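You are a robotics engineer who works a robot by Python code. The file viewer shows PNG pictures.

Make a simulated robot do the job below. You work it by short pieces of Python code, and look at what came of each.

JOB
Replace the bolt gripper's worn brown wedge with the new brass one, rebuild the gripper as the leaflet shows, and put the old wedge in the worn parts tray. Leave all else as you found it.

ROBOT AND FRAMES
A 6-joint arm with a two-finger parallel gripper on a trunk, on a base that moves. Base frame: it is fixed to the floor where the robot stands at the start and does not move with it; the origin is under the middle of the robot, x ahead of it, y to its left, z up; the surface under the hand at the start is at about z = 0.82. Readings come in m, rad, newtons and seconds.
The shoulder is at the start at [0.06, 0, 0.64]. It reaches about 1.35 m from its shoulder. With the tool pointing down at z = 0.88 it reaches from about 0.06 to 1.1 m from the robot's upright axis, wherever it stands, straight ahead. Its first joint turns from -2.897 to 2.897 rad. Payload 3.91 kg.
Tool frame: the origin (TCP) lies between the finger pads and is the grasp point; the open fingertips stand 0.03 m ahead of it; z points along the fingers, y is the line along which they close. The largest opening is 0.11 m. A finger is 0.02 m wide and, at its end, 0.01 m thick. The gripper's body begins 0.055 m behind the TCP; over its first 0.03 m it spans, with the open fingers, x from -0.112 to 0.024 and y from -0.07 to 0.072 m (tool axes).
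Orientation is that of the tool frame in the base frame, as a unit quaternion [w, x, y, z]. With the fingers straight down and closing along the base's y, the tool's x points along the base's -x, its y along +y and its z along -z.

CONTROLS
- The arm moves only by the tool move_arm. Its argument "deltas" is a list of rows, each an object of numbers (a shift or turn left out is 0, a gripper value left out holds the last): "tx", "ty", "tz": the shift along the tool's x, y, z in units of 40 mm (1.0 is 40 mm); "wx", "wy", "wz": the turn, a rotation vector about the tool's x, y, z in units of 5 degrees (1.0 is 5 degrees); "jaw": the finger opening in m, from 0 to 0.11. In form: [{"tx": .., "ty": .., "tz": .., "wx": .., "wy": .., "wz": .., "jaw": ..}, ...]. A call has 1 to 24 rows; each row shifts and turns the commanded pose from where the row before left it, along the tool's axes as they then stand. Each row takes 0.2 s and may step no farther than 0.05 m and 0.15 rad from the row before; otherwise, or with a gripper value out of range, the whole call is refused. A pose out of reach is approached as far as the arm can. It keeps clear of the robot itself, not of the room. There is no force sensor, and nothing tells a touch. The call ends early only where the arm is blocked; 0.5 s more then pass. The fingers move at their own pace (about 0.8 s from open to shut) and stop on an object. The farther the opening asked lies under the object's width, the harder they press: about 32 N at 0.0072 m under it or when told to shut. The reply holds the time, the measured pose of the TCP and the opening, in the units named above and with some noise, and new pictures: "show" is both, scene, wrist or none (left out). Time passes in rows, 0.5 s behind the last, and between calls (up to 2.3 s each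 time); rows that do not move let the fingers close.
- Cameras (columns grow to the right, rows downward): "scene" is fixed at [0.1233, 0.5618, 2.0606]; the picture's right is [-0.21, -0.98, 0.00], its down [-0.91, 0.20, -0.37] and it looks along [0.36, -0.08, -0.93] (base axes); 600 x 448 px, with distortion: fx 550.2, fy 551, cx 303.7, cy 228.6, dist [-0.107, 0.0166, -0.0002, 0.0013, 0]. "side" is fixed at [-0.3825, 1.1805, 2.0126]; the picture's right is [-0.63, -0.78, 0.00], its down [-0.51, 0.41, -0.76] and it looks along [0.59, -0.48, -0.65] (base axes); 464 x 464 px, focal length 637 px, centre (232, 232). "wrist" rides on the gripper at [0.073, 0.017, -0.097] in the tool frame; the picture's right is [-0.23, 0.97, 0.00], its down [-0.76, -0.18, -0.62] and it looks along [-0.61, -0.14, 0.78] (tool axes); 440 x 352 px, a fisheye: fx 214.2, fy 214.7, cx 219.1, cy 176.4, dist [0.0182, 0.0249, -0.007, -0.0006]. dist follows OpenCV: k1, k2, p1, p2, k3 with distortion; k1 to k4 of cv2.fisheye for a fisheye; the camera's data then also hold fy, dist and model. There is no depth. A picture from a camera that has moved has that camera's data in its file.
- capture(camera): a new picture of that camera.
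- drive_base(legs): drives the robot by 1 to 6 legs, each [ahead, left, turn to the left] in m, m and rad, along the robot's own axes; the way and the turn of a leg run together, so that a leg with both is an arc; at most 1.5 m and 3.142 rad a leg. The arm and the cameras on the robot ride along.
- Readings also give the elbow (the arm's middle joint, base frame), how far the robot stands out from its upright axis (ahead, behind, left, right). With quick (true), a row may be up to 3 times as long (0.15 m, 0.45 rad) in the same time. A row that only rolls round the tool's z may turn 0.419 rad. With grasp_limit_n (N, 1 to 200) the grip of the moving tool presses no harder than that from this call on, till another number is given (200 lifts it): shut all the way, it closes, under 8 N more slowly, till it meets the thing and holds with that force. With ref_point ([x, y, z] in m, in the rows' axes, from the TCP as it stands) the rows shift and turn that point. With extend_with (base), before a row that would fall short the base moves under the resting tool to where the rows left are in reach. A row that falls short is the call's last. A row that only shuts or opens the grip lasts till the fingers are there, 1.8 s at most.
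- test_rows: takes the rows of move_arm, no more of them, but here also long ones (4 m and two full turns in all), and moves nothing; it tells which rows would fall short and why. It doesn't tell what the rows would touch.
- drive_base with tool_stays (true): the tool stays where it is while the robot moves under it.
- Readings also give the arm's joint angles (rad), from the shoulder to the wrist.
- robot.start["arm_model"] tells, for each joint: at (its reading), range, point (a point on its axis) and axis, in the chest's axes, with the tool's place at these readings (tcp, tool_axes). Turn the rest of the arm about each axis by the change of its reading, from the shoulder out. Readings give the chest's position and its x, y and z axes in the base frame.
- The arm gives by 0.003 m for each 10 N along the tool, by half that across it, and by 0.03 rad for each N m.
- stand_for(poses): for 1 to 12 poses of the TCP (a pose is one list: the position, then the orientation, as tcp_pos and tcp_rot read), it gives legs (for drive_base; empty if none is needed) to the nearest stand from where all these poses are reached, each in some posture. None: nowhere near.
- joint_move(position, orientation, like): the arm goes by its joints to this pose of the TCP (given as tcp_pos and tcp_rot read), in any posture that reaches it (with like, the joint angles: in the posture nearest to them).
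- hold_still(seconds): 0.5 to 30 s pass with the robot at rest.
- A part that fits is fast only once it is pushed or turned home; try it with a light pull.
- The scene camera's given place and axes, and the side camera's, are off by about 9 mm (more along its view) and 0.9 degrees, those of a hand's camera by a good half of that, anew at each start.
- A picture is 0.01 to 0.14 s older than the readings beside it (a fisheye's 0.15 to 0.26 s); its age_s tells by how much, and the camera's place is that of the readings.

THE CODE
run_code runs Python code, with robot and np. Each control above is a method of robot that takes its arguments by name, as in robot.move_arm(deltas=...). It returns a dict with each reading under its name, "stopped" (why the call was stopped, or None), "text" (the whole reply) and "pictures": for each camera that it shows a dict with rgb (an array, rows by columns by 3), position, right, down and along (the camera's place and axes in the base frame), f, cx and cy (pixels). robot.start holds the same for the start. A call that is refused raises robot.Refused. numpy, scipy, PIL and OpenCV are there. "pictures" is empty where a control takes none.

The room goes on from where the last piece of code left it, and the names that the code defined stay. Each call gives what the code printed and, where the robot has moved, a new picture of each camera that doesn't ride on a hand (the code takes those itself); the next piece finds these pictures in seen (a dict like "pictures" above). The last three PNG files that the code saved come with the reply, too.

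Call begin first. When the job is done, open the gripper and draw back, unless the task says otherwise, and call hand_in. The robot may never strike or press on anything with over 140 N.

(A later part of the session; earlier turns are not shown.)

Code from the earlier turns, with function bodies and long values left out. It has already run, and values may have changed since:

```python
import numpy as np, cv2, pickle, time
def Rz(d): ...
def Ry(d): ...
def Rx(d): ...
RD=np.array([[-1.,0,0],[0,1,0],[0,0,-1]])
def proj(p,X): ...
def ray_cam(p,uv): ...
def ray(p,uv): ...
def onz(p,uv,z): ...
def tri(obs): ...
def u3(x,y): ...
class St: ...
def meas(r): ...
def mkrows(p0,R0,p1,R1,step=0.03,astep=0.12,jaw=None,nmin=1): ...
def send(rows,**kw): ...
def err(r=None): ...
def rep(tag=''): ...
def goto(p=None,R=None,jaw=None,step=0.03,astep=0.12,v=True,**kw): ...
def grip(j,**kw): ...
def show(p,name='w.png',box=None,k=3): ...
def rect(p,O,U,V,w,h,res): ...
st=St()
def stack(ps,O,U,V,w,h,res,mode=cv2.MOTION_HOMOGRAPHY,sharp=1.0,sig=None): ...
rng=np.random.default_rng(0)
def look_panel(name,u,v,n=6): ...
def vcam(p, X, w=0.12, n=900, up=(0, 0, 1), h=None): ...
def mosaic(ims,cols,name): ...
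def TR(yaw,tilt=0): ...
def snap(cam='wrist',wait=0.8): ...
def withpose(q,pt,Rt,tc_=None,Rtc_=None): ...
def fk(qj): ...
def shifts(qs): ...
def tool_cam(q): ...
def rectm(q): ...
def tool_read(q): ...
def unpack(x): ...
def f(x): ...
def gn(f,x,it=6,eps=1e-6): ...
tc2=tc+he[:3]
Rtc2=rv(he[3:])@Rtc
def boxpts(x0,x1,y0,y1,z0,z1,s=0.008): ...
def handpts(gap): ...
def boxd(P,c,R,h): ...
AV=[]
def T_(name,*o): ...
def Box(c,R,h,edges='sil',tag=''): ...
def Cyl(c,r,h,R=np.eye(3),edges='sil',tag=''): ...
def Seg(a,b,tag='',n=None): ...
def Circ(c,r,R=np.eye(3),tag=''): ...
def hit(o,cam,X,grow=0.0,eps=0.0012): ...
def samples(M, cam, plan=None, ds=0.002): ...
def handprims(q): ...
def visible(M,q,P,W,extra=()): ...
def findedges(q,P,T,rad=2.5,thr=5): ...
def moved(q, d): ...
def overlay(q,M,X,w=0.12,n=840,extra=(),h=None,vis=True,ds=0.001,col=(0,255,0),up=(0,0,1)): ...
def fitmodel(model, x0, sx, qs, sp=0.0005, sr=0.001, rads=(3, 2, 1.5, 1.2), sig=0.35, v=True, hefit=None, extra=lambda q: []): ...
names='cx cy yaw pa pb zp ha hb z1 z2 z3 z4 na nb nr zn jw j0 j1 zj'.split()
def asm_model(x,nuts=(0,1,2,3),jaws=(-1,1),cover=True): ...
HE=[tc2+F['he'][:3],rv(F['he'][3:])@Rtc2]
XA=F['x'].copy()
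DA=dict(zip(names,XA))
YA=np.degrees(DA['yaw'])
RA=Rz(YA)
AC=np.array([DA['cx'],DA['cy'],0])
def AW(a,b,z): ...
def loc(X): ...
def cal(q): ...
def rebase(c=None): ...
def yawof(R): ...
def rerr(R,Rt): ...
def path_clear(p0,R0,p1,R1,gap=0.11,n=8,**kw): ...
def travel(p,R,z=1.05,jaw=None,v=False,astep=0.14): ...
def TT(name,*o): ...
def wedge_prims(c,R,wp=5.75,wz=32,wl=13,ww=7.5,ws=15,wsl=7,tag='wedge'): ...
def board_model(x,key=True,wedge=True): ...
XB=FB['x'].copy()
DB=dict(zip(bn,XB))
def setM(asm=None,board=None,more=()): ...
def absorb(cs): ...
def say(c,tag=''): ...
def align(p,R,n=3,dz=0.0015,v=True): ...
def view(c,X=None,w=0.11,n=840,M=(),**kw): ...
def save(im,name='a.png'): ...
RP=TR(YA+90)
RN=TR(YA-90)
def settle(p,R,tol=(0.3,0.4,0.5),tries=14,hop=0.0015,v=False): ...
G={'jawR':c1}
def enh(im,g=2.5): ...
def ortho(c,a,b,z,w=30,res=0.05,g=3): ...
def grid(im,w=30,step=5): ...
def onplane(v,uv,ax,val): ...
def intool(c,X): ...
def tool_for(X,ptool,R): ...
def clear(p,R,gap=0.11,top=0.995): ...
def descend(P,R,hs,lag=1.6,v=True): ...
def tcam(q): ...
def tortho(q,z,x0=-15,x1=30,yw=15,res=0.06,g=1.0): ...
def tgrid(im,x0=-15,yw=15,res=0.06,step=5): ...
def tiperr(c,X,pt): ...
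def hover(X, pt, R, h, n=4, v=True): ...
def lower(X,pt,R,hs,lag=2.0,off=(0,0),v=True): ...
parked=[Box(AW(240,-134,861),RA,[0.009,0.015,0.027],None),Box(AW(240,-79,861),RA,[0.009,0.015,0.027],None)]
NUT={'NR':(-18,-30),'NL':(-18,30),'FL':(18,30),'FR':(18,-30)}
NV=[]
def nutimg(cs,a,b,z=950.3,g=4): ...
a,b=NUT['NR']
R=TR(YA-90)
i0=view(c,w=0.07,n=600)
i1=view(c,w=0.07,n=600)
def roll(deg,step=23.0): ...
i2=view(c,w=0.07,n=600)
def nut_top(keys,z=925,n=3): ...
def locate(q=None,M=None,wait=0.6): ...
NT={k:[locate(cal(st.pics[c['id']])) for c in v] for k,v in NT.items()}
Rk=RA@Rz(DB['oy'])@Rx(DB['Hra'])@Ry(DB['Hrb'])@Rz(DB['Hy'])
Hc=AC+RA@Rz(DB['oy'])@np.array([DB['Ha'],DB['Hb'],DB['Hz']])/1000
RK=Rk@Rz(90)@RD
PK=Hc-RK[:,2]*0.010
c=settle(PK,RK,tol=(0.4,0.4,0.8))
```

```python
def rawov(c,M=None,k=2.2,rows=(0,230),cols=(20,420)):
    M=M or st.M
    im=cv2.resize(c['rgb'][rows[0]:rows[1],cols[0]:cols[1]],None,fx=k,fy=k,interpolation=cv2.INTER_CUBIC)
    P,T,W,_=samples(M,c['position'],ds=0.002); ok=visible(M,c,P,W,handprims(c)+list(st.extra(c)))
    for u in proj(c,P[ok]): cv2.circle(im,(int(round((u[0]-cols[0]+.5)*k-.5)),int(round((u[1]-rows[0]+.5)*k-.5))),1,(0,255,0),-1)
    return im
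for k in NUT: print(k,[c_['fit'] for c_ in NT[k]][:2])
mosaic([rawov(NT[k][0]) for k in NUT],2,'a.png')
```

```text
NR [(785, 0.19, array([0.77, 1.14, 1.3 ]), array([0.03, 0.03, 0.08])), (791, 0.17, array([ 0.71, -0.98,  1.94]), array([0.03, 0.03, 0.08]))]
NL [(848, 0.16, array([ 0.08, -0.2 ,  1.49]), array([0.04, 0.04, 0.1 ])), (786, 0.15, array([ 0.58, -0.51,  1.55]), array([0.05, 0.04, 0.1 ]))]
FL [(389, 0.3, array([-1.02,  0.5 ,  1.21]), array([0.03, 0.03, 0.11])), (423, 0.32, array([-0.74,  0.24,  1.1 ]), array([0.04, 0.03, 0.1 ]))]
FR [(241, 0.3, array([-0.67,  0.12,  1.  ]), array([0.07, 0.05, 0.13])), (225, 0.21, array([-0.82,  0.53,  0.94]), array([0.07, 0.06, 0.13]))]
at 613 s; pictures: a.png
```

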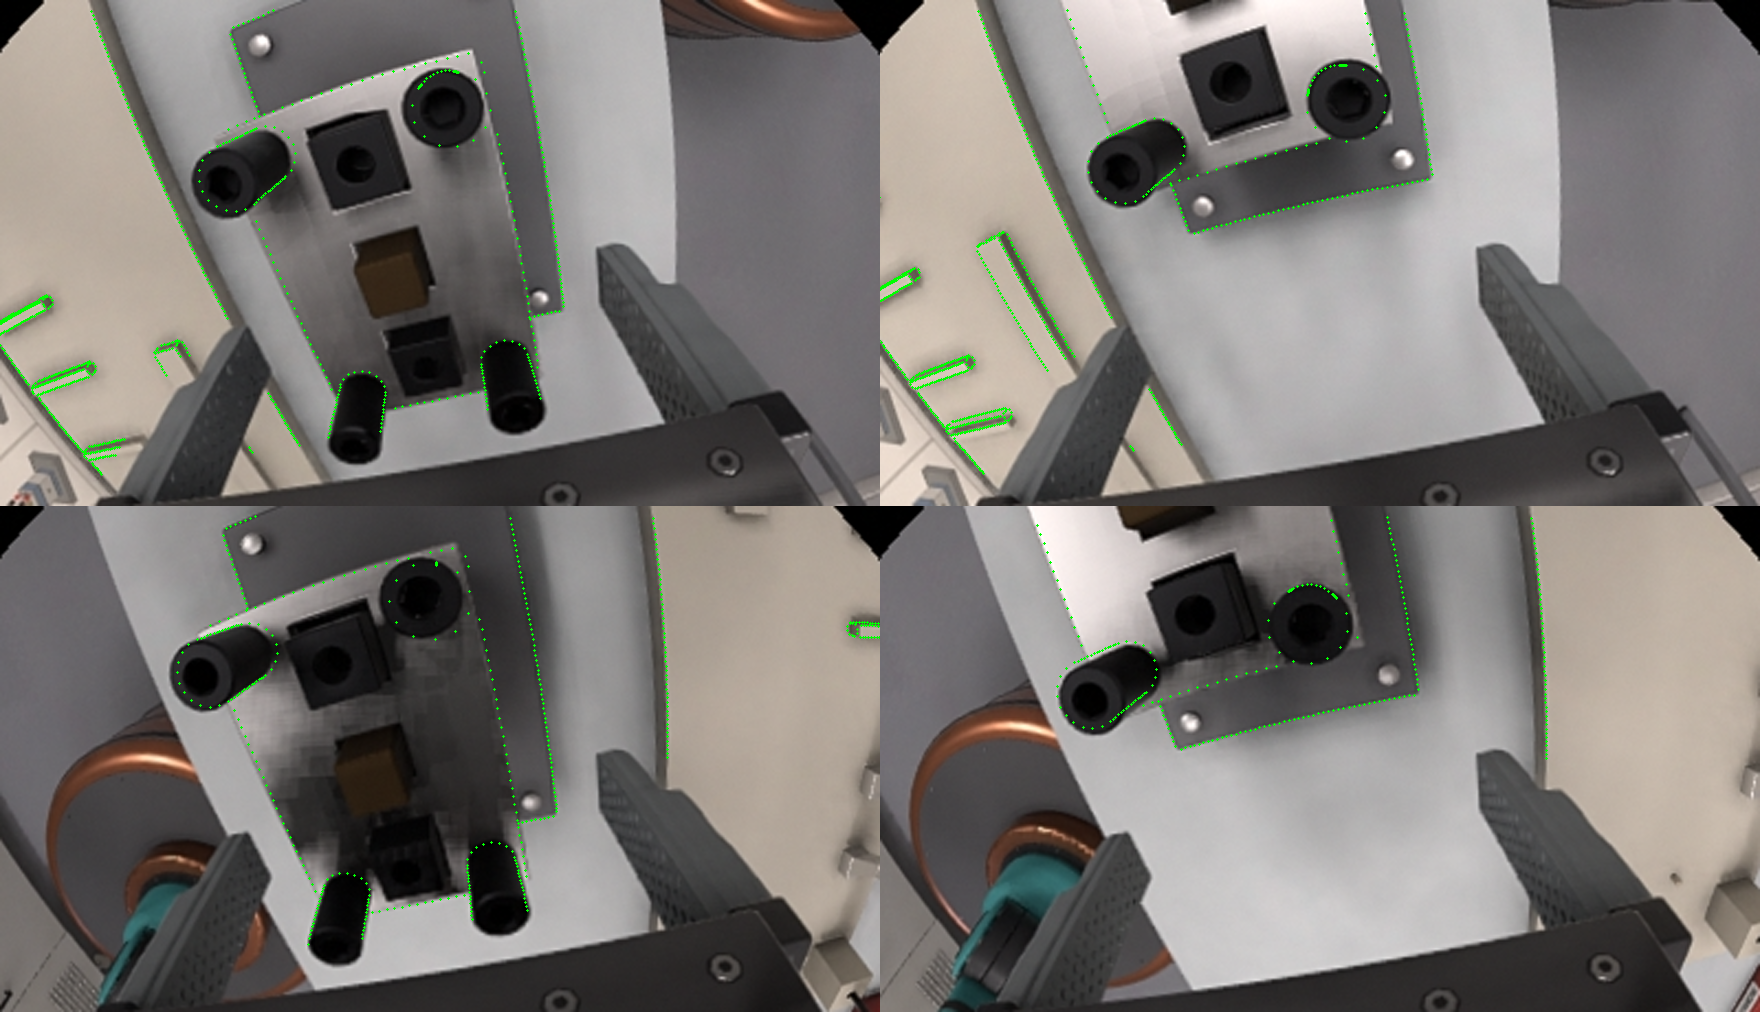

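```python
HEold=[HE[0].copy(),HE[1].copy()]
qs=[cal(st.pics[c_['id']]) for k in NUT for c_ in NT[k][:2]]+[cal(st.pics[c_['id']]) for c_ in NV[::2]]+[cal(st.pics[c_['id']]) for c_ in AV]
nAV=len(AV)
jawocc=[o for o in asm_model(XA)[-9:-1]]
avids={c_['id'] for c_ in AV}
def mdl(x): return asm_model(x,jaws=())
sx=np.r_[[.002,.002,.01],[.001]*13,[1e-9]*4]
HE=[tc2,Rtc2]; qs=[cal(q) for q in qs]
t0=time.time(); F2=fitmodel(mdl,XA,sx,qs,sr=0.0012,rads=(6,5,4,2.5,1.5),hefit=[.0005,.0005,.0012,.002,.002,.003],extra=lambda c:jawocc if c['id'] in avids else []); print(time.time()-t0)
print({n:round(float(a*1000),2) for n,a in zip(names,F2['x'])}); print(np.degrees(F2['x'][2]))
print('he',F2['he']*1000,F2['she']*1000); print(np.round(F2['d']*1000,2))
Mx=mdl(F2['x'])
mosaic([rawov(F2['cams'][i],Mx+board_model(XB)) for i in (0,2,4,6)],2,'a.png')
HE=HEold
```

```text
n 10830 mad px 0.15
20.60503315925598
{'cx': 480.83, 'cy': 411.75, 'yaw': 164.31, 'pa': 49.75, 'pb': 74.7, 'zp': 840.29, 'ha': 25.54, 'hb': 37.66, 'z1': 855.21, 'z2': 900.74, 'z3': 926.16, 'z4': 931.36, 'na': 17.91, 'nb': 29.89, 'nr': 5.74, 'zn': 950.35, 'jw': 7.78, 'j0': 6.69, 'j1': 14.16, 'zj': 989.73}
9.414276079343779
he [ 2.5598 -2.0565  0.0083  7.2006  1.7544 -3.1556] [0.1327 0.1235 0.4406 0.311  0.3927 0.944 ]
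[[ 0.89  1.38  0.52 -3.31  1.52 -6.48]
 [ 0.05 -0.61  1.31 -1.71 -2.48 -3.09]
 [-0.5  -0.29  0.67 -1.94  1.21 -0.72]
 [-0.19 -0.42 -0.83 -1.52 -4.62 -0.03]
 [ 0.11 -0.01  1.03 -0.77  3.82 -0.6 ]
 [-0.73  0.45  0.38 -2.05 -4.97 -3.73]
 [ 0.25 -0.22 -1.2   0.31  1.25 -0.42]
 [-0.37 -0.51 -1.12  1.86  0.39  0.39]
 [ 0.48 -0.18  0.52  0.28  2.14  0.41]
 [-0.16  0.5   0.55  0.35  1.41 -0.01]
 [-0.43 -0.72  0.49  0.21 -0.32  0.62]
 [-0.07  0.55  0.44  0.84 -0.58  0.93]
 [-0.41 -0.23 -0.06 -1.62  2.1   0.99]
 [ 0.05  0.74 -0.45 -0.81  1.6   0.2 ]
 [-0.25  0.55  0.87 -0.03  1.06  0.82]
 [ 0.27  0.38 -0.14  0.67  0.12  1.24]
 [ 0.13 -0.19 -0.4  -0.92 -1.78  1.15]
 [-0.39  0.27  0.09 -0.44  0.02  1.2 ]
 [-0.95 -0.45 -0.04  0.56  2.54  0.32]
 [-0.12  0.51 -0.36 -2.39  0.52  0.06]
 [ 0.73 -0.24 -0.42 -0.09  0.05  1.78]
 [-0.76  0.46  0.03  0.89 -0.98  0.28]
 [ 0.75 -0.39 -0.3   0.24  1.74  1.01]
 [ 0.38 -0.33 -0.26 -0.36 -1.88  0.51]
 [ 0.11 -0.71  0.38  0.22  0.56  1.28]
 [ 0.98 -0.15 -0.68  0.2   0.64  0.31]
 [ 0.16 -0.14 -1.13 -0.42  0.1   1.49]]
at 613 s; pictures: a.png
```

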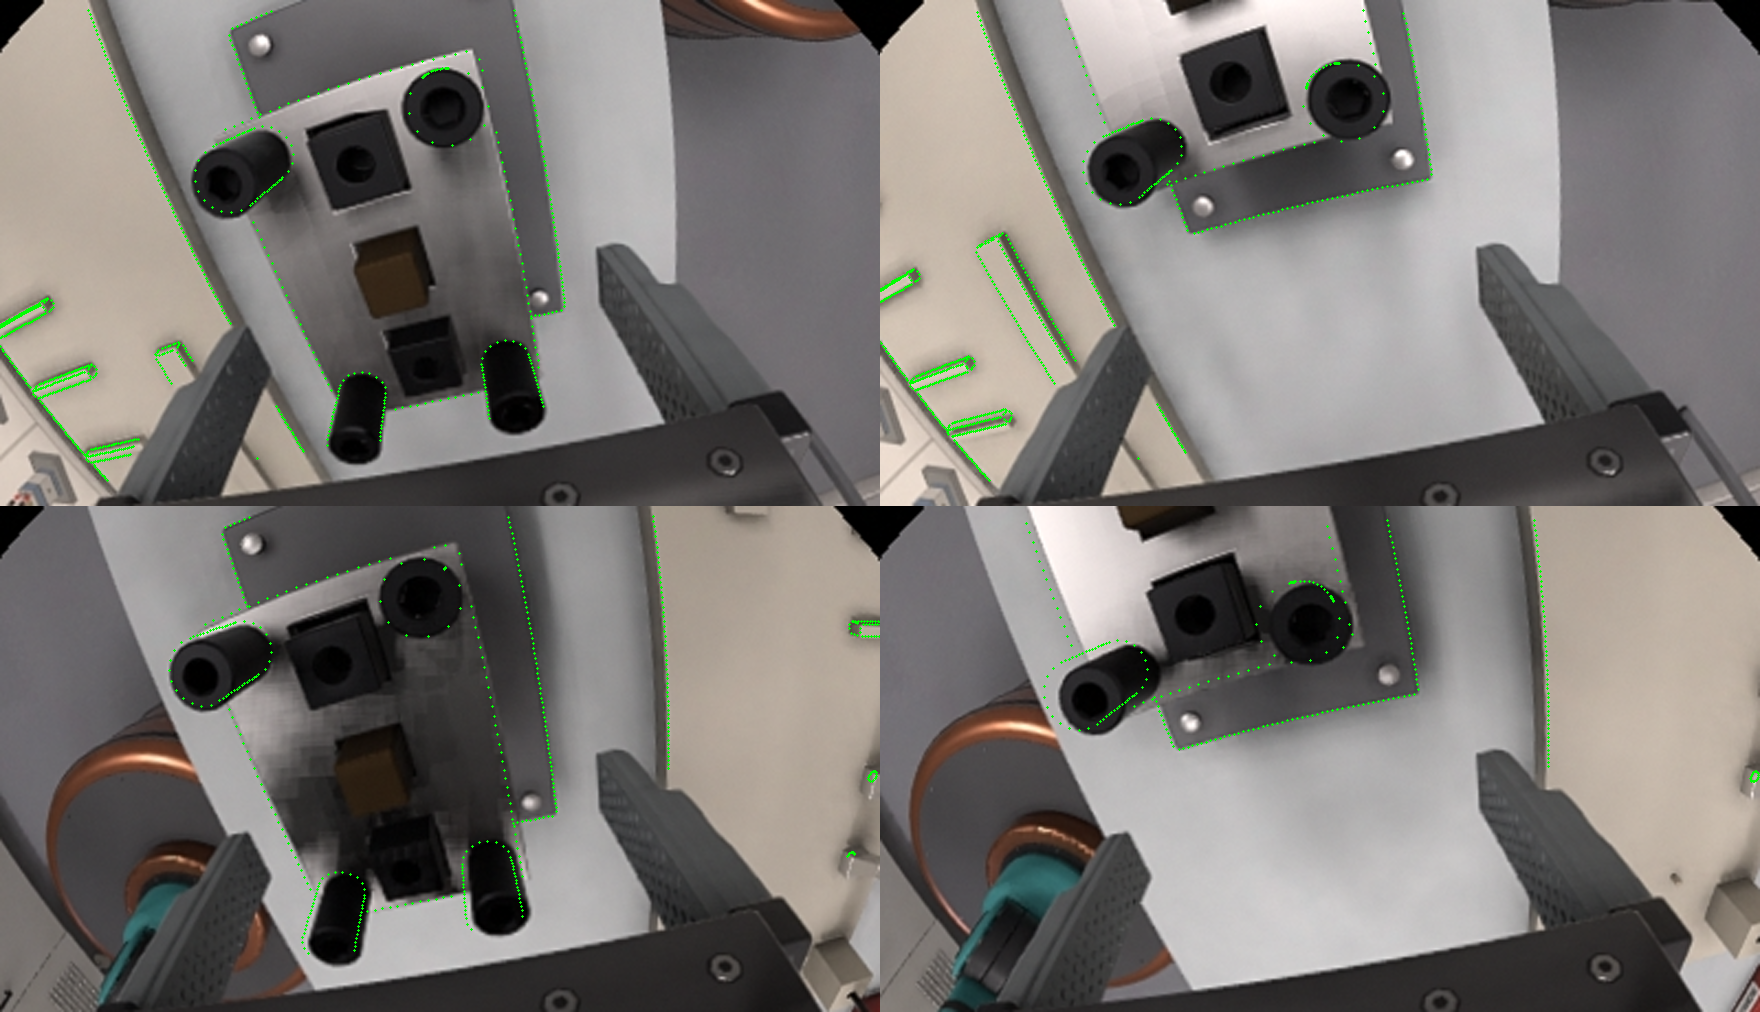

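```python
def SR(S=None): S=st.S if S is None else S; return RA@Rz(S[2])
def SW(a,b,z,S=None): S=st.S if S is None else S; return AW(S[0],S[1],0)+SR(S)@np.array([a,b,z])/1000
def sloc(X,S=None): return np.round((np.array(X)-SW(0,0,0,S))@SR(S)*1000,2)
CS=[(-1,-1),(-1,1),(1,1),(1,-1)]; NK=['NR','NL','FL','FR']
def stack_model(S,nuts=NK,cover=True,inner=True,studs=(),jaws=()):
    d={k:v*1000 for k,v in DA.items()}; R=SR(S); Wp=lambda a,b,z:SW(a,b,z,S)
    M=[Box(AW(0,0,d['zp']-10),RA,[DA['pa'],DA['pb'],.01],'top','plate')]
    zt=d['z4'] if cover else d['z3']
    M.append(Box(Wp(0,0,(d['zp']+zt)/2),R,np.array([d['ha'],d['hb'],(zt-d['zp'])/2])/1000,'nobot','hull'))
    for i in range(4):
        (a0,b0),(a1,b1)=CS[i],CS[(i+1)%4]; n=R@np.array([a0+a1,b0+b1,0])/2
        for z in ('zp','z1','z2','z3'):
            if z=='z3' and not cover: continue
            M.append(Seg(Wp(a0*d['ha'],b0*d['hb'],d[z]),Wp(a1*d['ha'],b1*d['hb'],d[z]),z,n))
    for k,(sa,sb) in zip(NK,CS):
        if k in nuts: M.append(Cyl(Wp(sa*d['na'],sb*d['nb'],d['z4']),0.00572,DA['zn']-DA['z4'],edges='all',tag='nut'))
        elif k in studs: M.append(Cyl(Wp(sa*d['na'],sb*d['nb'],zt),0.0057,(958-zt)/1000,edges=None))
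    if inner:
        M.append(Box(Wp(0,0,935),R,[.006,.006,.008],None))
        for s in(-1,1): M.append(Box(Wp(0,s*23.5,932),R,[.007,.007,.006],None))
    for s in jaws: M+=[Box(Wp(0,s*9,979),R,[.008,.006,.011],None),Box(Wp(0,s*17,956),R@Rx(s*27),[.008,.005,.014],None),Box(Wp(0,s*23,943),R,[.008,.009,.006],None)]
    return M
st.S=np.array([0,0,1.5]); st.asm={}; st.board={}; st.more=parked
def fullM(S=None): return stack_model(st.S if S is None else S,**st.asm)+st.BM+list(st.more)
def setM(asm=None,board=None,more=None):
    if asm is not None: st.asm=asm
    if board is not None: st.board=board
    if more is not None: st.more=more
    st.BM=board_model(XB,**st.board); st.M=fullM()
setM()
def locate(q=None,wait=0.6,upd=True):
    q=q or cal(snap(wait=wait)); dist=np.linalg.norm(q['position']-AW(0,0,940)); free=np.linalg.norm((q['tp']-AW(0,0,0))[:2])<0.12
    rads=(5,3.5,2.5,1.5) if dist<0.13 else (3,2.2,1.5,1.2)
    if free: f=fitmodel(fullM,st.S,np.array([0.3,0.3,1.0]),[q],v=False,rads=rads,extra=st.extra)
    else: M=st.M; f=fitmodel(lambda x:M,np.zeros(0),np.zeros(0),[q],v=False,rads=rads,extra=st.extra)
    c=f['cams'][0]; c['fit']=(f['n'],round(float(f['mad']),2),np.round(f['d'][0,:3]*1000,2),np.round(f['sdd'][0,:3]*1000,2))
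    c['S']=f['x'] if free else st.S.copy()
    if free and upd: st.S=f['x']; st.M=fullM()
    st.c=c; return c
t0=time.time()
NT={k:[locate(cal(st.pics[c_['id']])) for c_ in v] for k,v in NT.items()}; print(time.time()-t0)
for k in NT:
    for c_ in NT[k]: print(k,c_['S'].round(2),c_['fit'])
for c_ in NV[::4]: c_=locate(cal(st.pics[c_['id']]),upd=False); print('before',c_['S'].round(2),c_['fit'])
st.S=np.mean([c_['S'] for k in NT for c_ in NT[k]],0); setM()
def sortho(c,a,b,z,w=16,res=0.04,g=3):
    R=SR(c['S']); return enh(rect(c,SW(a+w/2,b+w/2,z,c['S']),-R[:,1],-R[:,0],w/1000,w/1000,res/1000),g)
def nutimg(cs,a,b,z=950.3,g=3): return np.mean([sortho(c,a,b,z,g=g).astype(float) for c in cs],0).astype(np.uint8)
mosaic([grid(nutimg(NT[k],*NUT[k]),16,4) for k in NUT],4,'b.png')
mosaic([rawov(NT[k][0]) for k in NUT],2,'a.png')
```

```text
12.185985088348389
NR [ 0.15 -0.54  1.51] (813, 0.17, array([0.5 , 0.74, 0.88]), array([0.07, 0.12, 0.08]))
NR [ 0.12 -0.64  1.5 ] (818, 0.17, array([ 0.58, -1.29,  1.41]), array([0.07, 0.12, 0.08]))
NR [ 0.09 -0.59  1.42] (817, 0.17, array([ 0.05, -0.79,  0.21]), array([0.07, 0.12, 0.08]))
NL [ 0.32 -0.42  1.45] (848, 0.15, array([ 0.01, -0.36,  1.49]), array([0.07, 0.09, 0.11]))
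NL [ 0.2  -0.32  1.19] (796, 0.16, array([ 0.47, -0.57,  1.42]), array([0.07, 0.09, 0.12]))
NL [ 0.23 -0.4   1.22] (806, 0.17, array([0.26, 0.12, 0.98]), array([0.07, 0.09, 0.12]))
FL [ 0.24 -0.39  1.34] (401, 0.3, array([-0.29, -0.05,  0.93]), array([0.11, 0.13, 0.1 ]))
FL [ 0.32 -0.4   1.45] (457, 0.28, array([ 0.08, -0.26,  0.79]), array([0.1 , 0.12, 0.1 ]))
FL [ 0.21 -0.51  1.36] (412, 0.31, array([0.58, 0.3 , 0.49]), array([0.11, 0.13, 0.09]))
FR [ 0.53 -0.62  1.67] (266, 0.19, array([0.12, 0.06, 0.54]), array([0.13, 0.1 , 0.13]))
FR [ 0.54 -0.53  1.57] (269, 0.17, array([-0.24, -0.07, -0.14]), array([0.13, 0.1 , 0.13]))
FR [ 0.49 -0.55  1.55] (265, 0.16, array([-0.  ,  0.44,  1.28]), array([0.13, 0.1 , 0.13]))
before [-0.02 -0.08 -0.01] (1005, 0.15, array([ 0.45, -0.06,  1.15]), array([0.09, 0.12, 0.1 ]))
before [ 0.27 -0.08  0.14] (821, 0.14, array([-0.07, -0.75,  0.2 ]), array([0.16, 0.11, 0.1 ]))
before [ 0.03 -0.27  0.09] (774, 0.16, array([-0.41, -0.51,  0.47]), array([0.11, 0.13, 0.11]))
at 613 s; pictures: b.png, a.png
```

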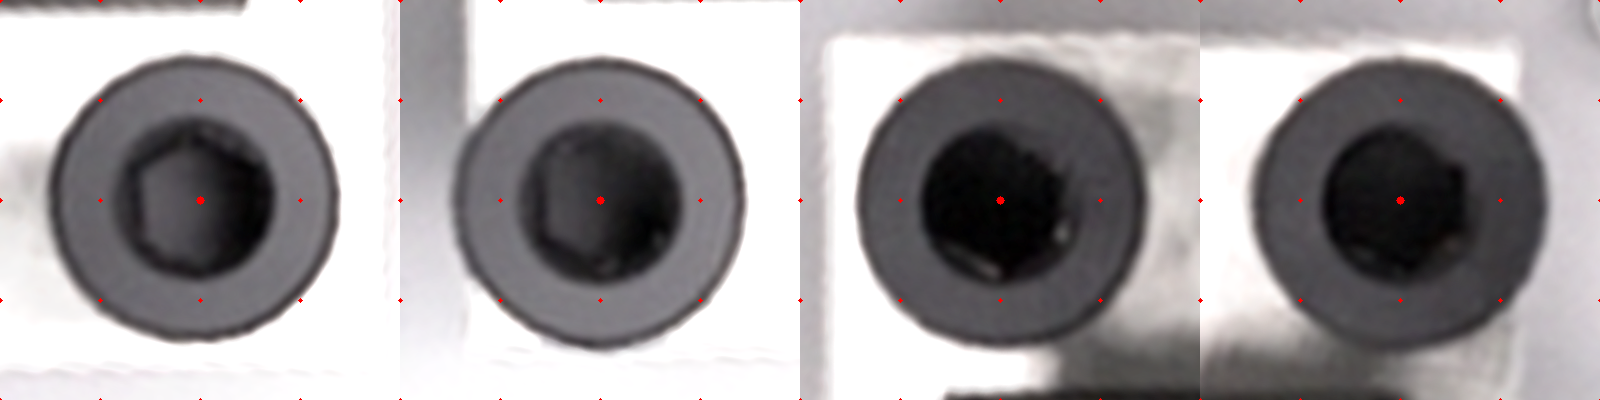

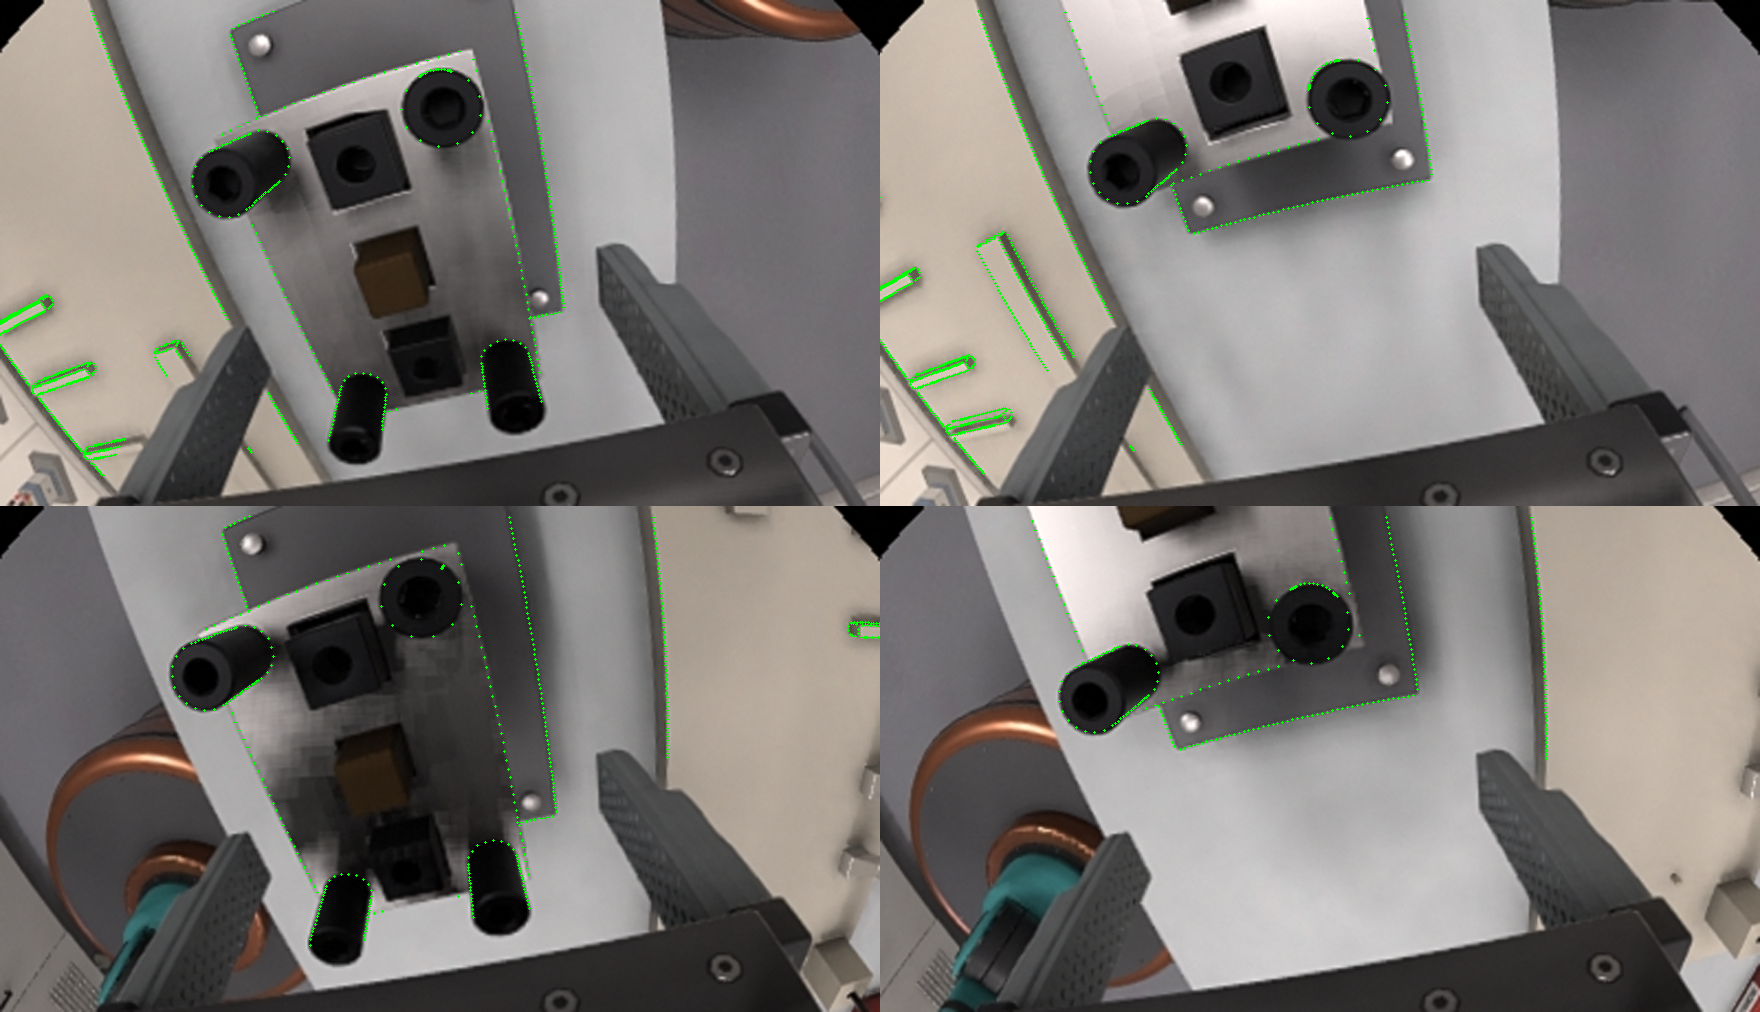

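```python
c=locate(); say(c); grip(0.0); c=locate(); say(c,'closed'); G['key']=c
setM(board=dict(key=False))
st.extra=lambda c:[Box(c['tp']+c['tR']@[0,0,0.010],c['tR'],[0.042,0.009,0.009],None)]
ims=[view(c,c['tp']+c['tR']@[0.01,0,0.06],w=0.1,n=600)]
for h in (10,25,35,45,70):
    goto(PK-RK[:,2]*h/1000,RK,v=False,step=0.005); c=locate(); say(c,h); ims.append(view(c,c['tp']+c['tR']@[0.01,0,0.06],w=0.1,n=600))
mosaic(ims,3,'a.png')
```

```text
tcp [ 251.39 -226.37  950.64] cmd [ 251.31 -226.55  950.61] rot [ 0.31  0.09 -0.19] yaw 90.02 gap 39.4 (400, 0.15)
grip cmd [0.766  0.2296 0.9506] err mm [-1.38  0.87 -0.41] deg [ 0.19  0.17 -0.14] gap 0.0172 t 614.6
closed tcp [ 251.02 -226.13  950.84] cmd [ 251.31 -226.55  950.61] rot [ 0.19  0.09 -0.18] yaw 90.02 gap 17.0 (346, 0.11)
10 tcp [ 251.29 -226.84  961.22] cmd [ 251.42 -226.27  960.6 ] rot [ 0.13  0.17 -0.18] yaw 90.03 gap 17.0 (322, 0.13)
25 tcp [ 251.49 -227.1   975.99] cmd [ 251.58 -225.85  975.6 ] rot [ 0.24  0.05 -0.25] yaw 89.95 gap 17.0 (337, 0.12)
35 tcp [ 251.29 -226.53  985.44] cmd [ 251.69 -225.56  985.59] rot [ 0.18  0.07 -0.21] yaw 89.99 gap 17.0 (344, 0.12)
45 tcp [ 251.1  -225.94  995.14] cmd [ 251.8  -225.28  995.59] rot [ 0.16  0.15 -0.19] yaw 90.01 gap 17.0 (352, 0.13)
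70 tcp [ 251.69 -224.31 1021.15] cmd [ 252.08 -224.58 1020.58] rot [ 0.21  0.14 -0.23] yaw 89.98 gap 17.0 (487, 0.12)
at 623 s; pictures: scene, side, a.png
```

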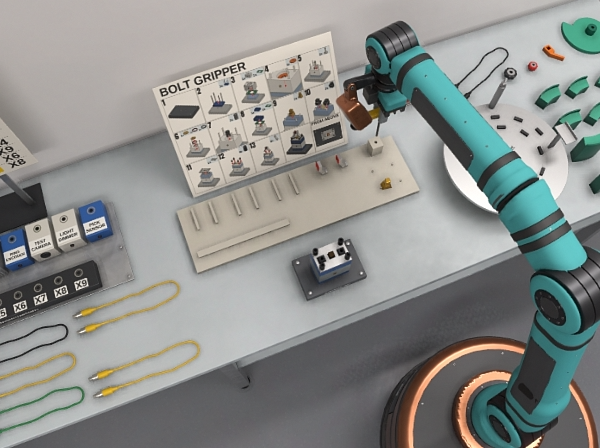

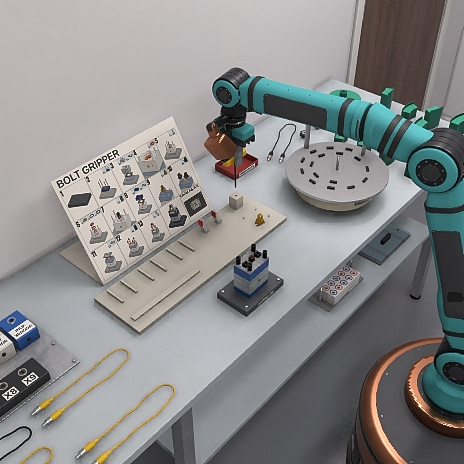

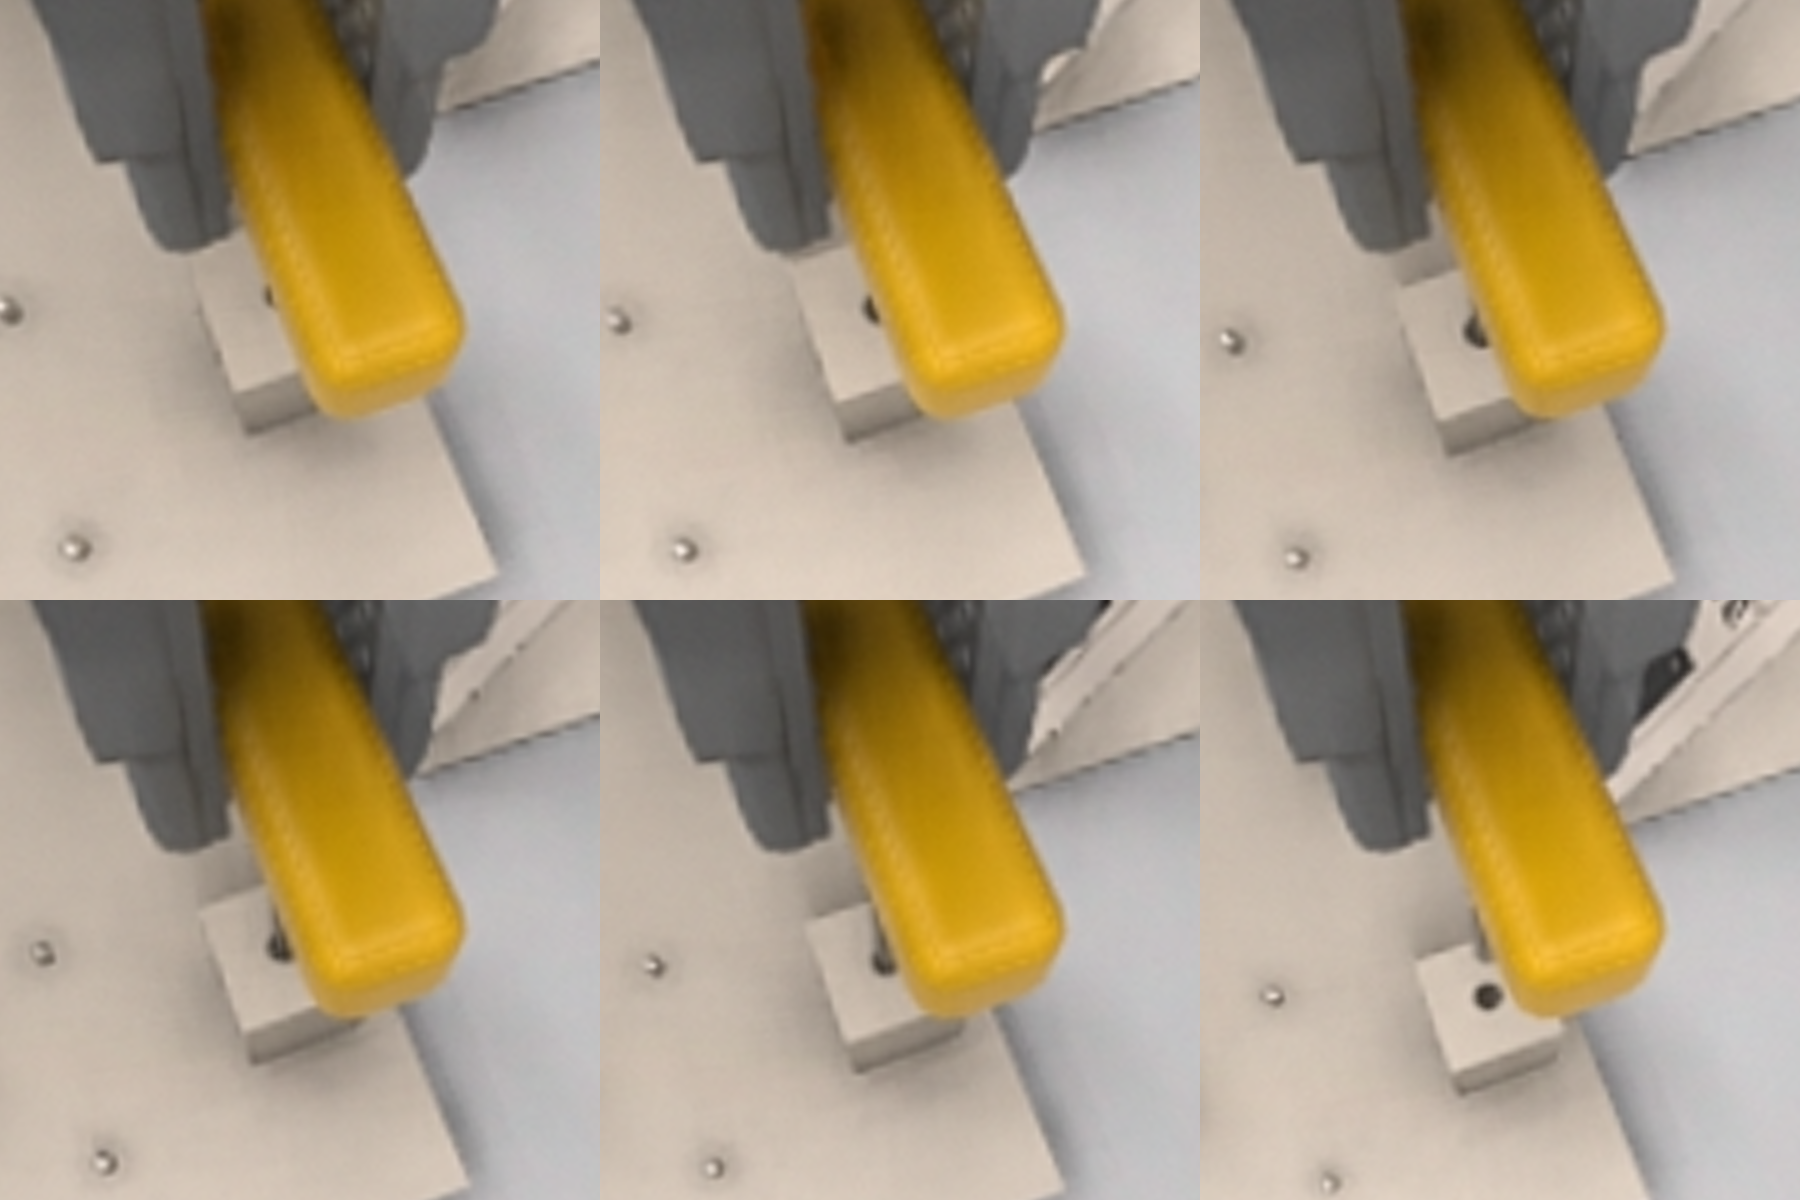

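```python
bh=AW(250.1,-229.8,874.1); print(intool(G['key'],bh)*1000)
def tipview(c,z=116,w=30,res=0.05,g=1.0):
    im=enh(rect(tcam(c),np.array([-w/2,w/2,z])/1000,[0,-1,0],[1,0,0],w/1000,w/1000,res/1000),g); return grid(im,w,5)
goto(AW(215,-225,1025),RP,v=False); c=locate(); k1=c
c=align(AW(241,-232,1002),RP)
for z in (998,996,994,992.5,991,989.5,988):
    goto(AW(241,-232,z),RP,v=False,step=0.002); c=locate(); say(c,z)
    if loc(c['tp'])[2]-z>1.5: break
k2=c
goto(AW(241,-232,1020),RP,v=False,step=0.01)
mosaic([tipview(k1),tipview(k2)],2,'a.png')
```

```text
[ 1.7677 -0.0462 76.814 ]
align [-0.99 -1.85 -0.61] tcp [ 239.74 -233.78 1002.07] cmd [ 241. -232. 1002.] rot [-0.24 -0.21 -0.03] yaw 89.97 gap 17.0 (306, 0.12)
998 tcp [ 242.51 -231.96  998.09] cmd [ 241. -232.  998.] rot [ 0.2   0.24 -0.06] yaw 89.94 gap 17.0 (318, 0.12)
996 tcp [ 243.37 -232.31  996.27] cmd [ 241. -232.  996.] rot [ 0.28  0.28 -0.06] yaw 89.94 gap 17.0 (335, 0.14)
994 tcp [ 242.81 -232.    994.83] cmd [ 241. -232.  994.] rot [0.27 0.14 0.02] yaw 90.02 gap 17.0 (322, 0.12)
992.5 tcp [ 242.92 -231.88  993.08] cmd [ 241.  -232.   992.5] rot [0.29 0.23 0.01] yaw 90.01 gap 17.0 (318, 0.12)
991 tcp [ 242.33 -232.52  990.94] cmd [ 241. -232.  991.] rot [0.3  0.16 0.04] yaw 90.04 gap 17.0 (320, 0.13)
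989.5 tcp [ 242.17 -232.44  990.93] cmd [ 241.  -232.   989.5] rot [0.27 0.09 0.04] yaw 90.04 gap 17.0 (317, 0.12)
988 tcp [ 242.56 -232.66  990.99] cmd [ 241. -232.  988.] rot [0.37 0.26 0.01] yaw 90.01 gap 17.0 (317, 0.13)
at 638 s; pictures: scene, side, a.png
```

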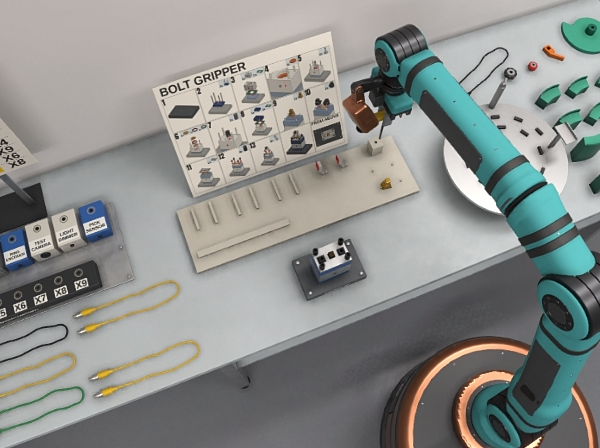

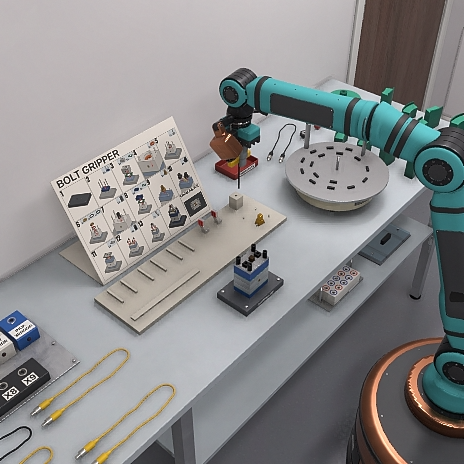

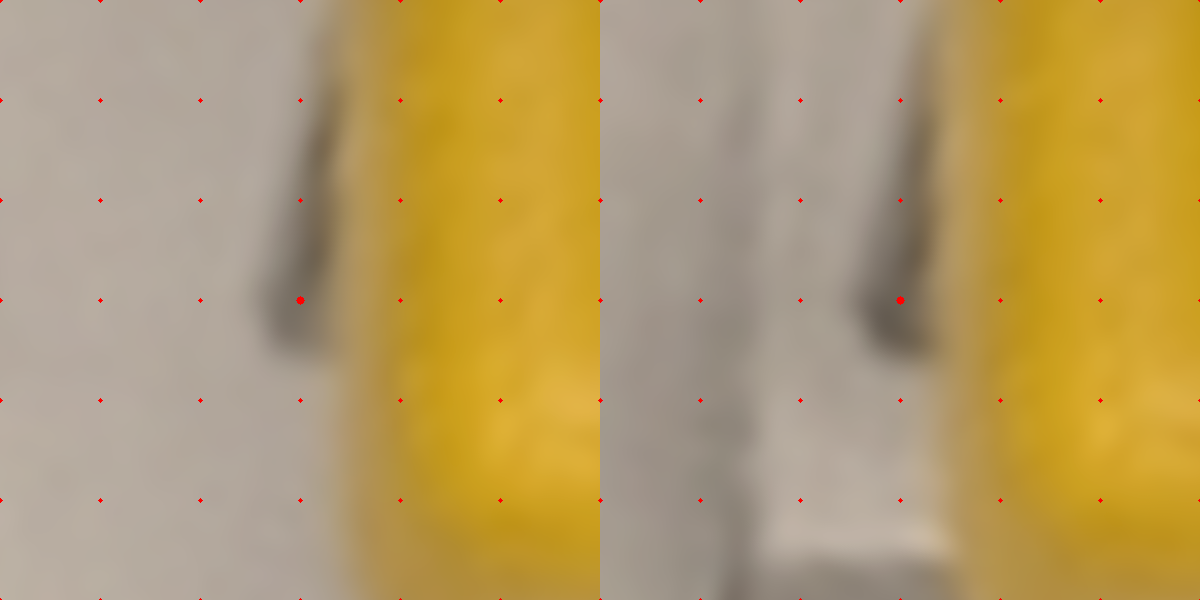

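```python
def XX(X,c=None): return X(st.S if c is None else c['S']) if callable(X) else X
def tiperr(c,X,pt): return ((c['tp']+c['tR']@pt)-XX(X,c))@RA*1000
def hover(X,pt,R,h,n=4,v=True):
    E=[]; X0=XX(X); i=0; rot=[]
    while len(E)<n:
        P=tool_for(X0,pt,R)+[0,0,h/1000]
        send(mkrows(st.p,st.R,P+[0,0,0.002],R,step=0.01)+mkrows(P+[0,0,0.002],R,P,R)); c=locate(); e=tiperr(c,X,pt)-[0,0,h]
        E.append(e)
        if i<2 and len(E)==1 and (np.abs(e).max()>1.3 or np.abs(rerr(c['tR'],R)).max()>0.45): absorb([c]); E=[]
        i+=1
    m=np.mean(E,0); st.p=st.p+RA@m/1000; st.X0=X0
    if v: print('hover mean',np.round(m,2),'sd',np.round(np.std(E,0),2),'rot',np.round(RA.T@rerr(c['tR'],R),2),c['fit'][0],c['fit'][3],'S',c['S'].round(2))
    return c
def lower(X,pt,R,hs,lag=2.0,off=(0,0),v=True):
    for h in hs:
        goto(tool_for(st.X0,pt,R)+RA@np.array([off[0],off[1],h])/1000,R,v=False,step=0.002); c=locate(); e=tiperr(c,X,pt)
        if v: print('h',h,'tip',np.round(e,2),'lag %.1f'%(e[2]-h),'rot',np.round(RA.T@rerr(c['tR'],R),2),'gap %.1f'%(c['gap']*1000),'S',c['S'].round(2))
        if e[2]-h>lag: return c,False
    return c,True
KT=np.array([0.00055,0,0.11685])
def nutX(k,z=950.3): return lambda S:SW(NUT[k][0]*17.91/18,NUT[k][1]*29.89/30,z,S)
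k='NR'; X=nutX(k); R=TR(YA+st.S[2]-90)
travel(tool_for(XX(X),KT,R)+[0,0,0.02],R,z=1.10)
c=hover(X,KT,R,3,4); i0=view(c,XX(X),w=0.05,n=600)
c,ok=lower(X,KT,R,[1,-0.5,-2,-3.5,-5],lag=1.8)
mosaic([i0,view(c,XX(X),w=0.05,n=600)],2,'a.png')
```

```text
hover mean [-0.75 -0.82 -0.13] sd [0.44 0.27 0.62] rot [-0.17  0.16 -0.08] 1143 [0.16 0.19 0.17] S [ 0.19 -0.56  1.47]
h 1 tip [ 0.63 -0.81  1.05] lag 0.0 rot [-0.23  0.15 -0.09] gap 17.0 S [ 0.22 -0.4   1.55]
h -0.5 tip [ 0.5  -0.53 -0.42] lag 0.1 rot [-0.23  0.22 -0.08] gap 17.0 S [ 0.36 -0.41  1.55]
h -2 tip [ 0.39 -0.42 -0.79] lag 1.2 rot [ 0.22  0.32 -0.06] gap 17.0 S [ 0.26 -0.6   1.48]
h -3.5 tip [ 0.27 -0.2  -1.28] lag 2.2 rot [ 0.25  0.1  -0.06] gap 17.0 S [ 0.14 -0.49  1.47]
at 656 s; pictures: scene, side, a.png
```

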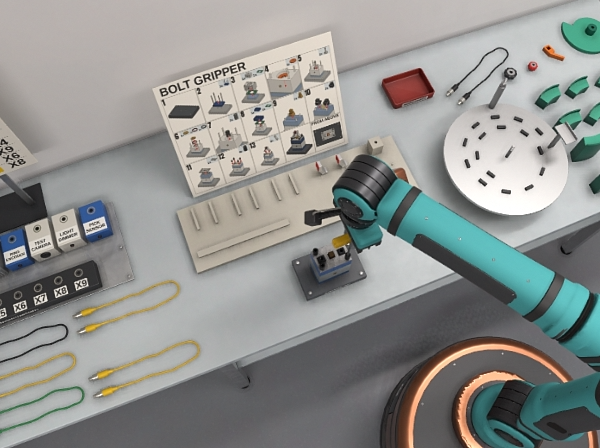

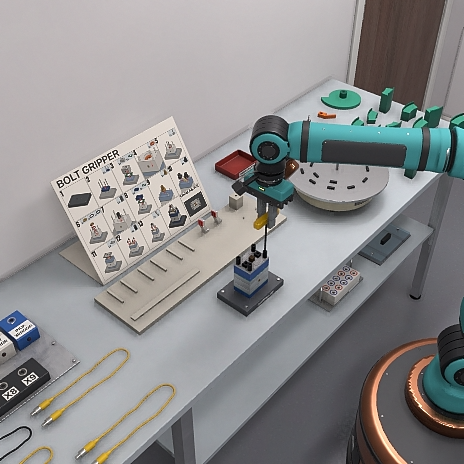

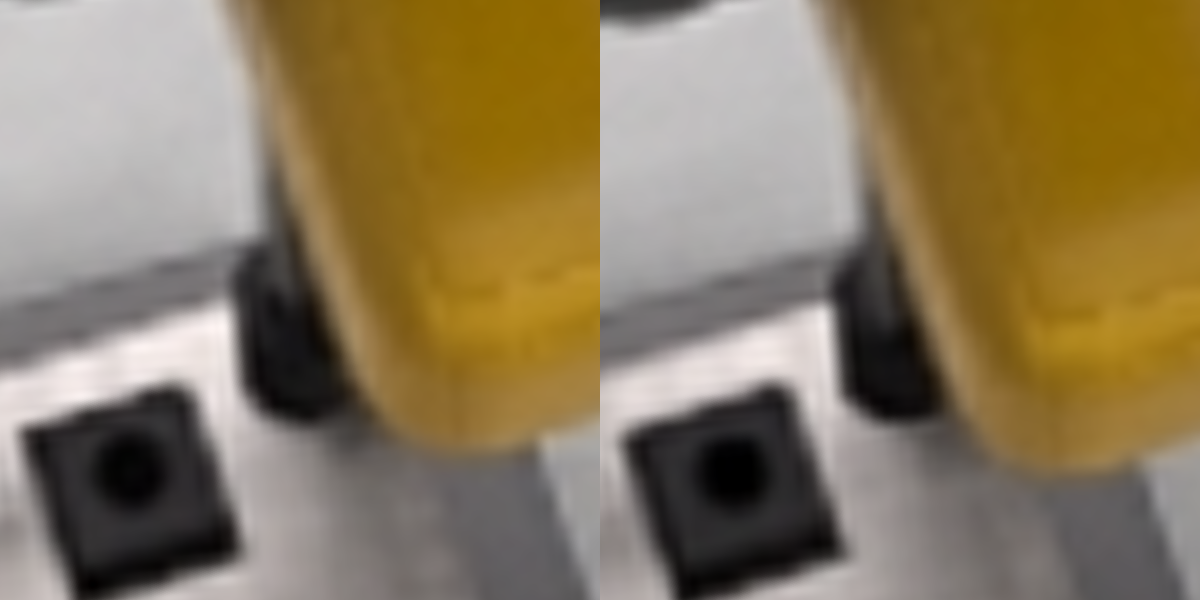

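```python
def yawrel(R): return (yawof(R)-YA+150)%360-150
def turn_to(yaw,h,pt=None,X0=None,astep=0.14):
    # turn about the upright axis through the held tip
    pt=KT if pt is None else pt; X0=st.X0 if X0 is None else X0
    y0=yawrel(st.R); n=max(1,int(np.ceil(abs(np.radians(yaw-y0))/astep))); rows=[]; p,R=st.p,st.R; h0=((p+R@pt)-X0)[2]*1000
    for i in range(1,n+1):
        R1=TR(YA+y0+(yaw-y0)*i/n); p1=tool_for(X0,pt,R1)+[0,0,(h0+(h-h0)*i/n)/1000]; rows+=mkrows(p,R,p1,R1,astep=0.15); p,R=p1,R1
    send(rows)
def state(X,pt,h,tag=''):
    c=locate(); e=tiperr(c,X,pt); r=RA.T@rerr(c['tR'],st.R)
    print(tag,'yaw %.1f'%yawrel(st.R),'tip',np.round(e,2),'lag %.1f'%(e[2]-h),'rot',np.round(r,2),'gap %.1f'%(c['gap']*1000),'S',c['S'].round(2)); return c,e,r
y=yawrel(st.R)
for i in range(12):
    y+=5; turn_to(y,-3.5); c,e,r=state(X,KT,-3.5)
    if e[2]<-2.4 or abs(r[2])>1: break
```

```text
yaw -83.6 tip [ 0.2  -0.3  -3.36] lag 0.1 rot [ 0.11 -0.11  0.01] gap 17.0 S [ 0.22 -0.71  1.46]
at 657 s; pictures: scene, side
```

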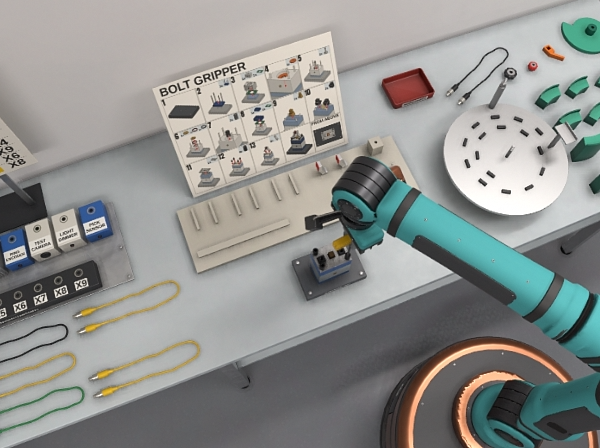

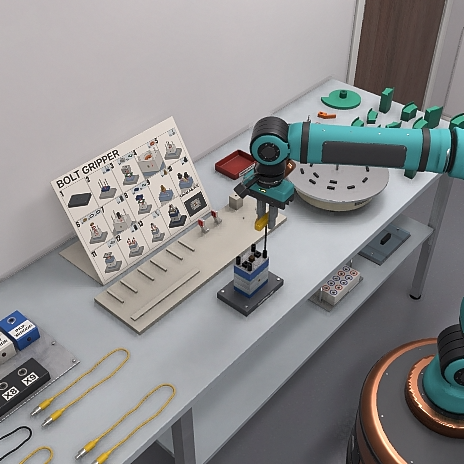

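```python
for h in (-4.8,-6,-7.2,-8.4):
    turn_to(y,h); c,e,r=state(X,KT,h,'h %.1f'%h)
    if e[2]-h>1.3: break
hb=e[2]; h=hb-0.3
for i in range(12):
    y+=4; turn_to(y,h); c,e,r=state(X,KT,h)
    if abs(r[2])>3 or c['gap']>0.0195 or abs(c['S'][2])>4: break
save(view(c,c['tp']+c['tR']@[0.01,0,0.06],w=0.12))
```

```text
h -4.8 yaw -83.6 tip [ 0.23 -0.3  -3.84] lag 1.0 rot [0.02 0.27 0.01] gap 17.0 S [ 0.35 -0.77  1.48]
h -6.0 yaw -83.6 tip [ 0.19 -0.28 -5.14] lag 0.9 rot [ 0.11  0.04 -0.01] gap 17.0 S [ 0.3  -0.67  1.43]
h -7.2 yaw -83.6 tip [ 0.19 -0.23 -5.12] lag 2.1 rot [-0.1   0.08 -0.04] gap 17.0 S [ 0.42 -0.64  1.47]
 yaw -79.6 tip [ 0.19 -0.18 -4.73] lag 0.7 rot [ 0.13  0.15 -0.08] gap 17.0 S [ 0.41 -0.67  1.42]
 yaw -75.6 tip [ 0.31 -0.28 -4.43] lag 1.0 rot [ 0.45  0.1  -0.19] gap 17.0 S [ 0.56 -0.38  1.16]
 yaw -71.6 tip [ 0.12 -0.03 -4.62] lag 0.8 rot [ 0.29  0.42 -0.28] gap 17.0 S [ 0.62 -0.69  1.57]
 yaw -67.6 tip [ 0.13 -0.14 -4.52] lag 0.9 rot [ 0.42  0.31 -0.33] gap 17.0 S [ 0.64 -0.73  1.53]
 yaw -63.6 tip [ 0.22 -0.15 -4.69] lag 0.7 rot [ 0.46  0.21 -0.05] gap 17.0 S [ 0.66 -0.68  1.5 ]
 yaw -59.6 tip [ 0.13 -0.16 -4.74] lag 0.7 rot [ 0.42  0.21 -0.1 ] gap 17.0 S [ 0.79 -0.83  1.65]
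 yaw -55.6 tip [ 0.23 -0.29 -4.46] lag 1.0 rot [ 0.31  0.27 -0.24] gap 17.0 S [ 0.86 -0.76  1.41]
 yaw -51.6 tip [ 0.19 -0.25 -4.36] lag 1.1 rot [0.31 0.09 0.07] gap 17.0 S [ 0.88 -0.54  1.42]
 yaw -47.6 tip [ 0.15 -0.35 -4.37] lag 1.1 rot [ 0.28  0.13 -0.03] gap 17.0 S [ 0.84 -0.71  1.36]
 yaw -43.6 tip [ 0.09 -0.48 -4.31] lag 1.1 rot [ 0.18  0.07 -0.12] gap 17.0 S [ 0.78 -0.53  1.38]
 yaw -39.6 tip [ 0.04 -0.55 -4.97] lag 0.5 rot [ 0.29  0.23 -0.2 ] gap 17.0 S [ 0.93 -0.55  1.49]
 yaw -35.6 tip [ 0.05 -0.59 -4.92] lag 0.5 rot [ 0.46  0.19 -0.21] gap 17.0 S [ 1.03 -0.56  1.53]
at 676 s; pictures: scene, side, a.png
```

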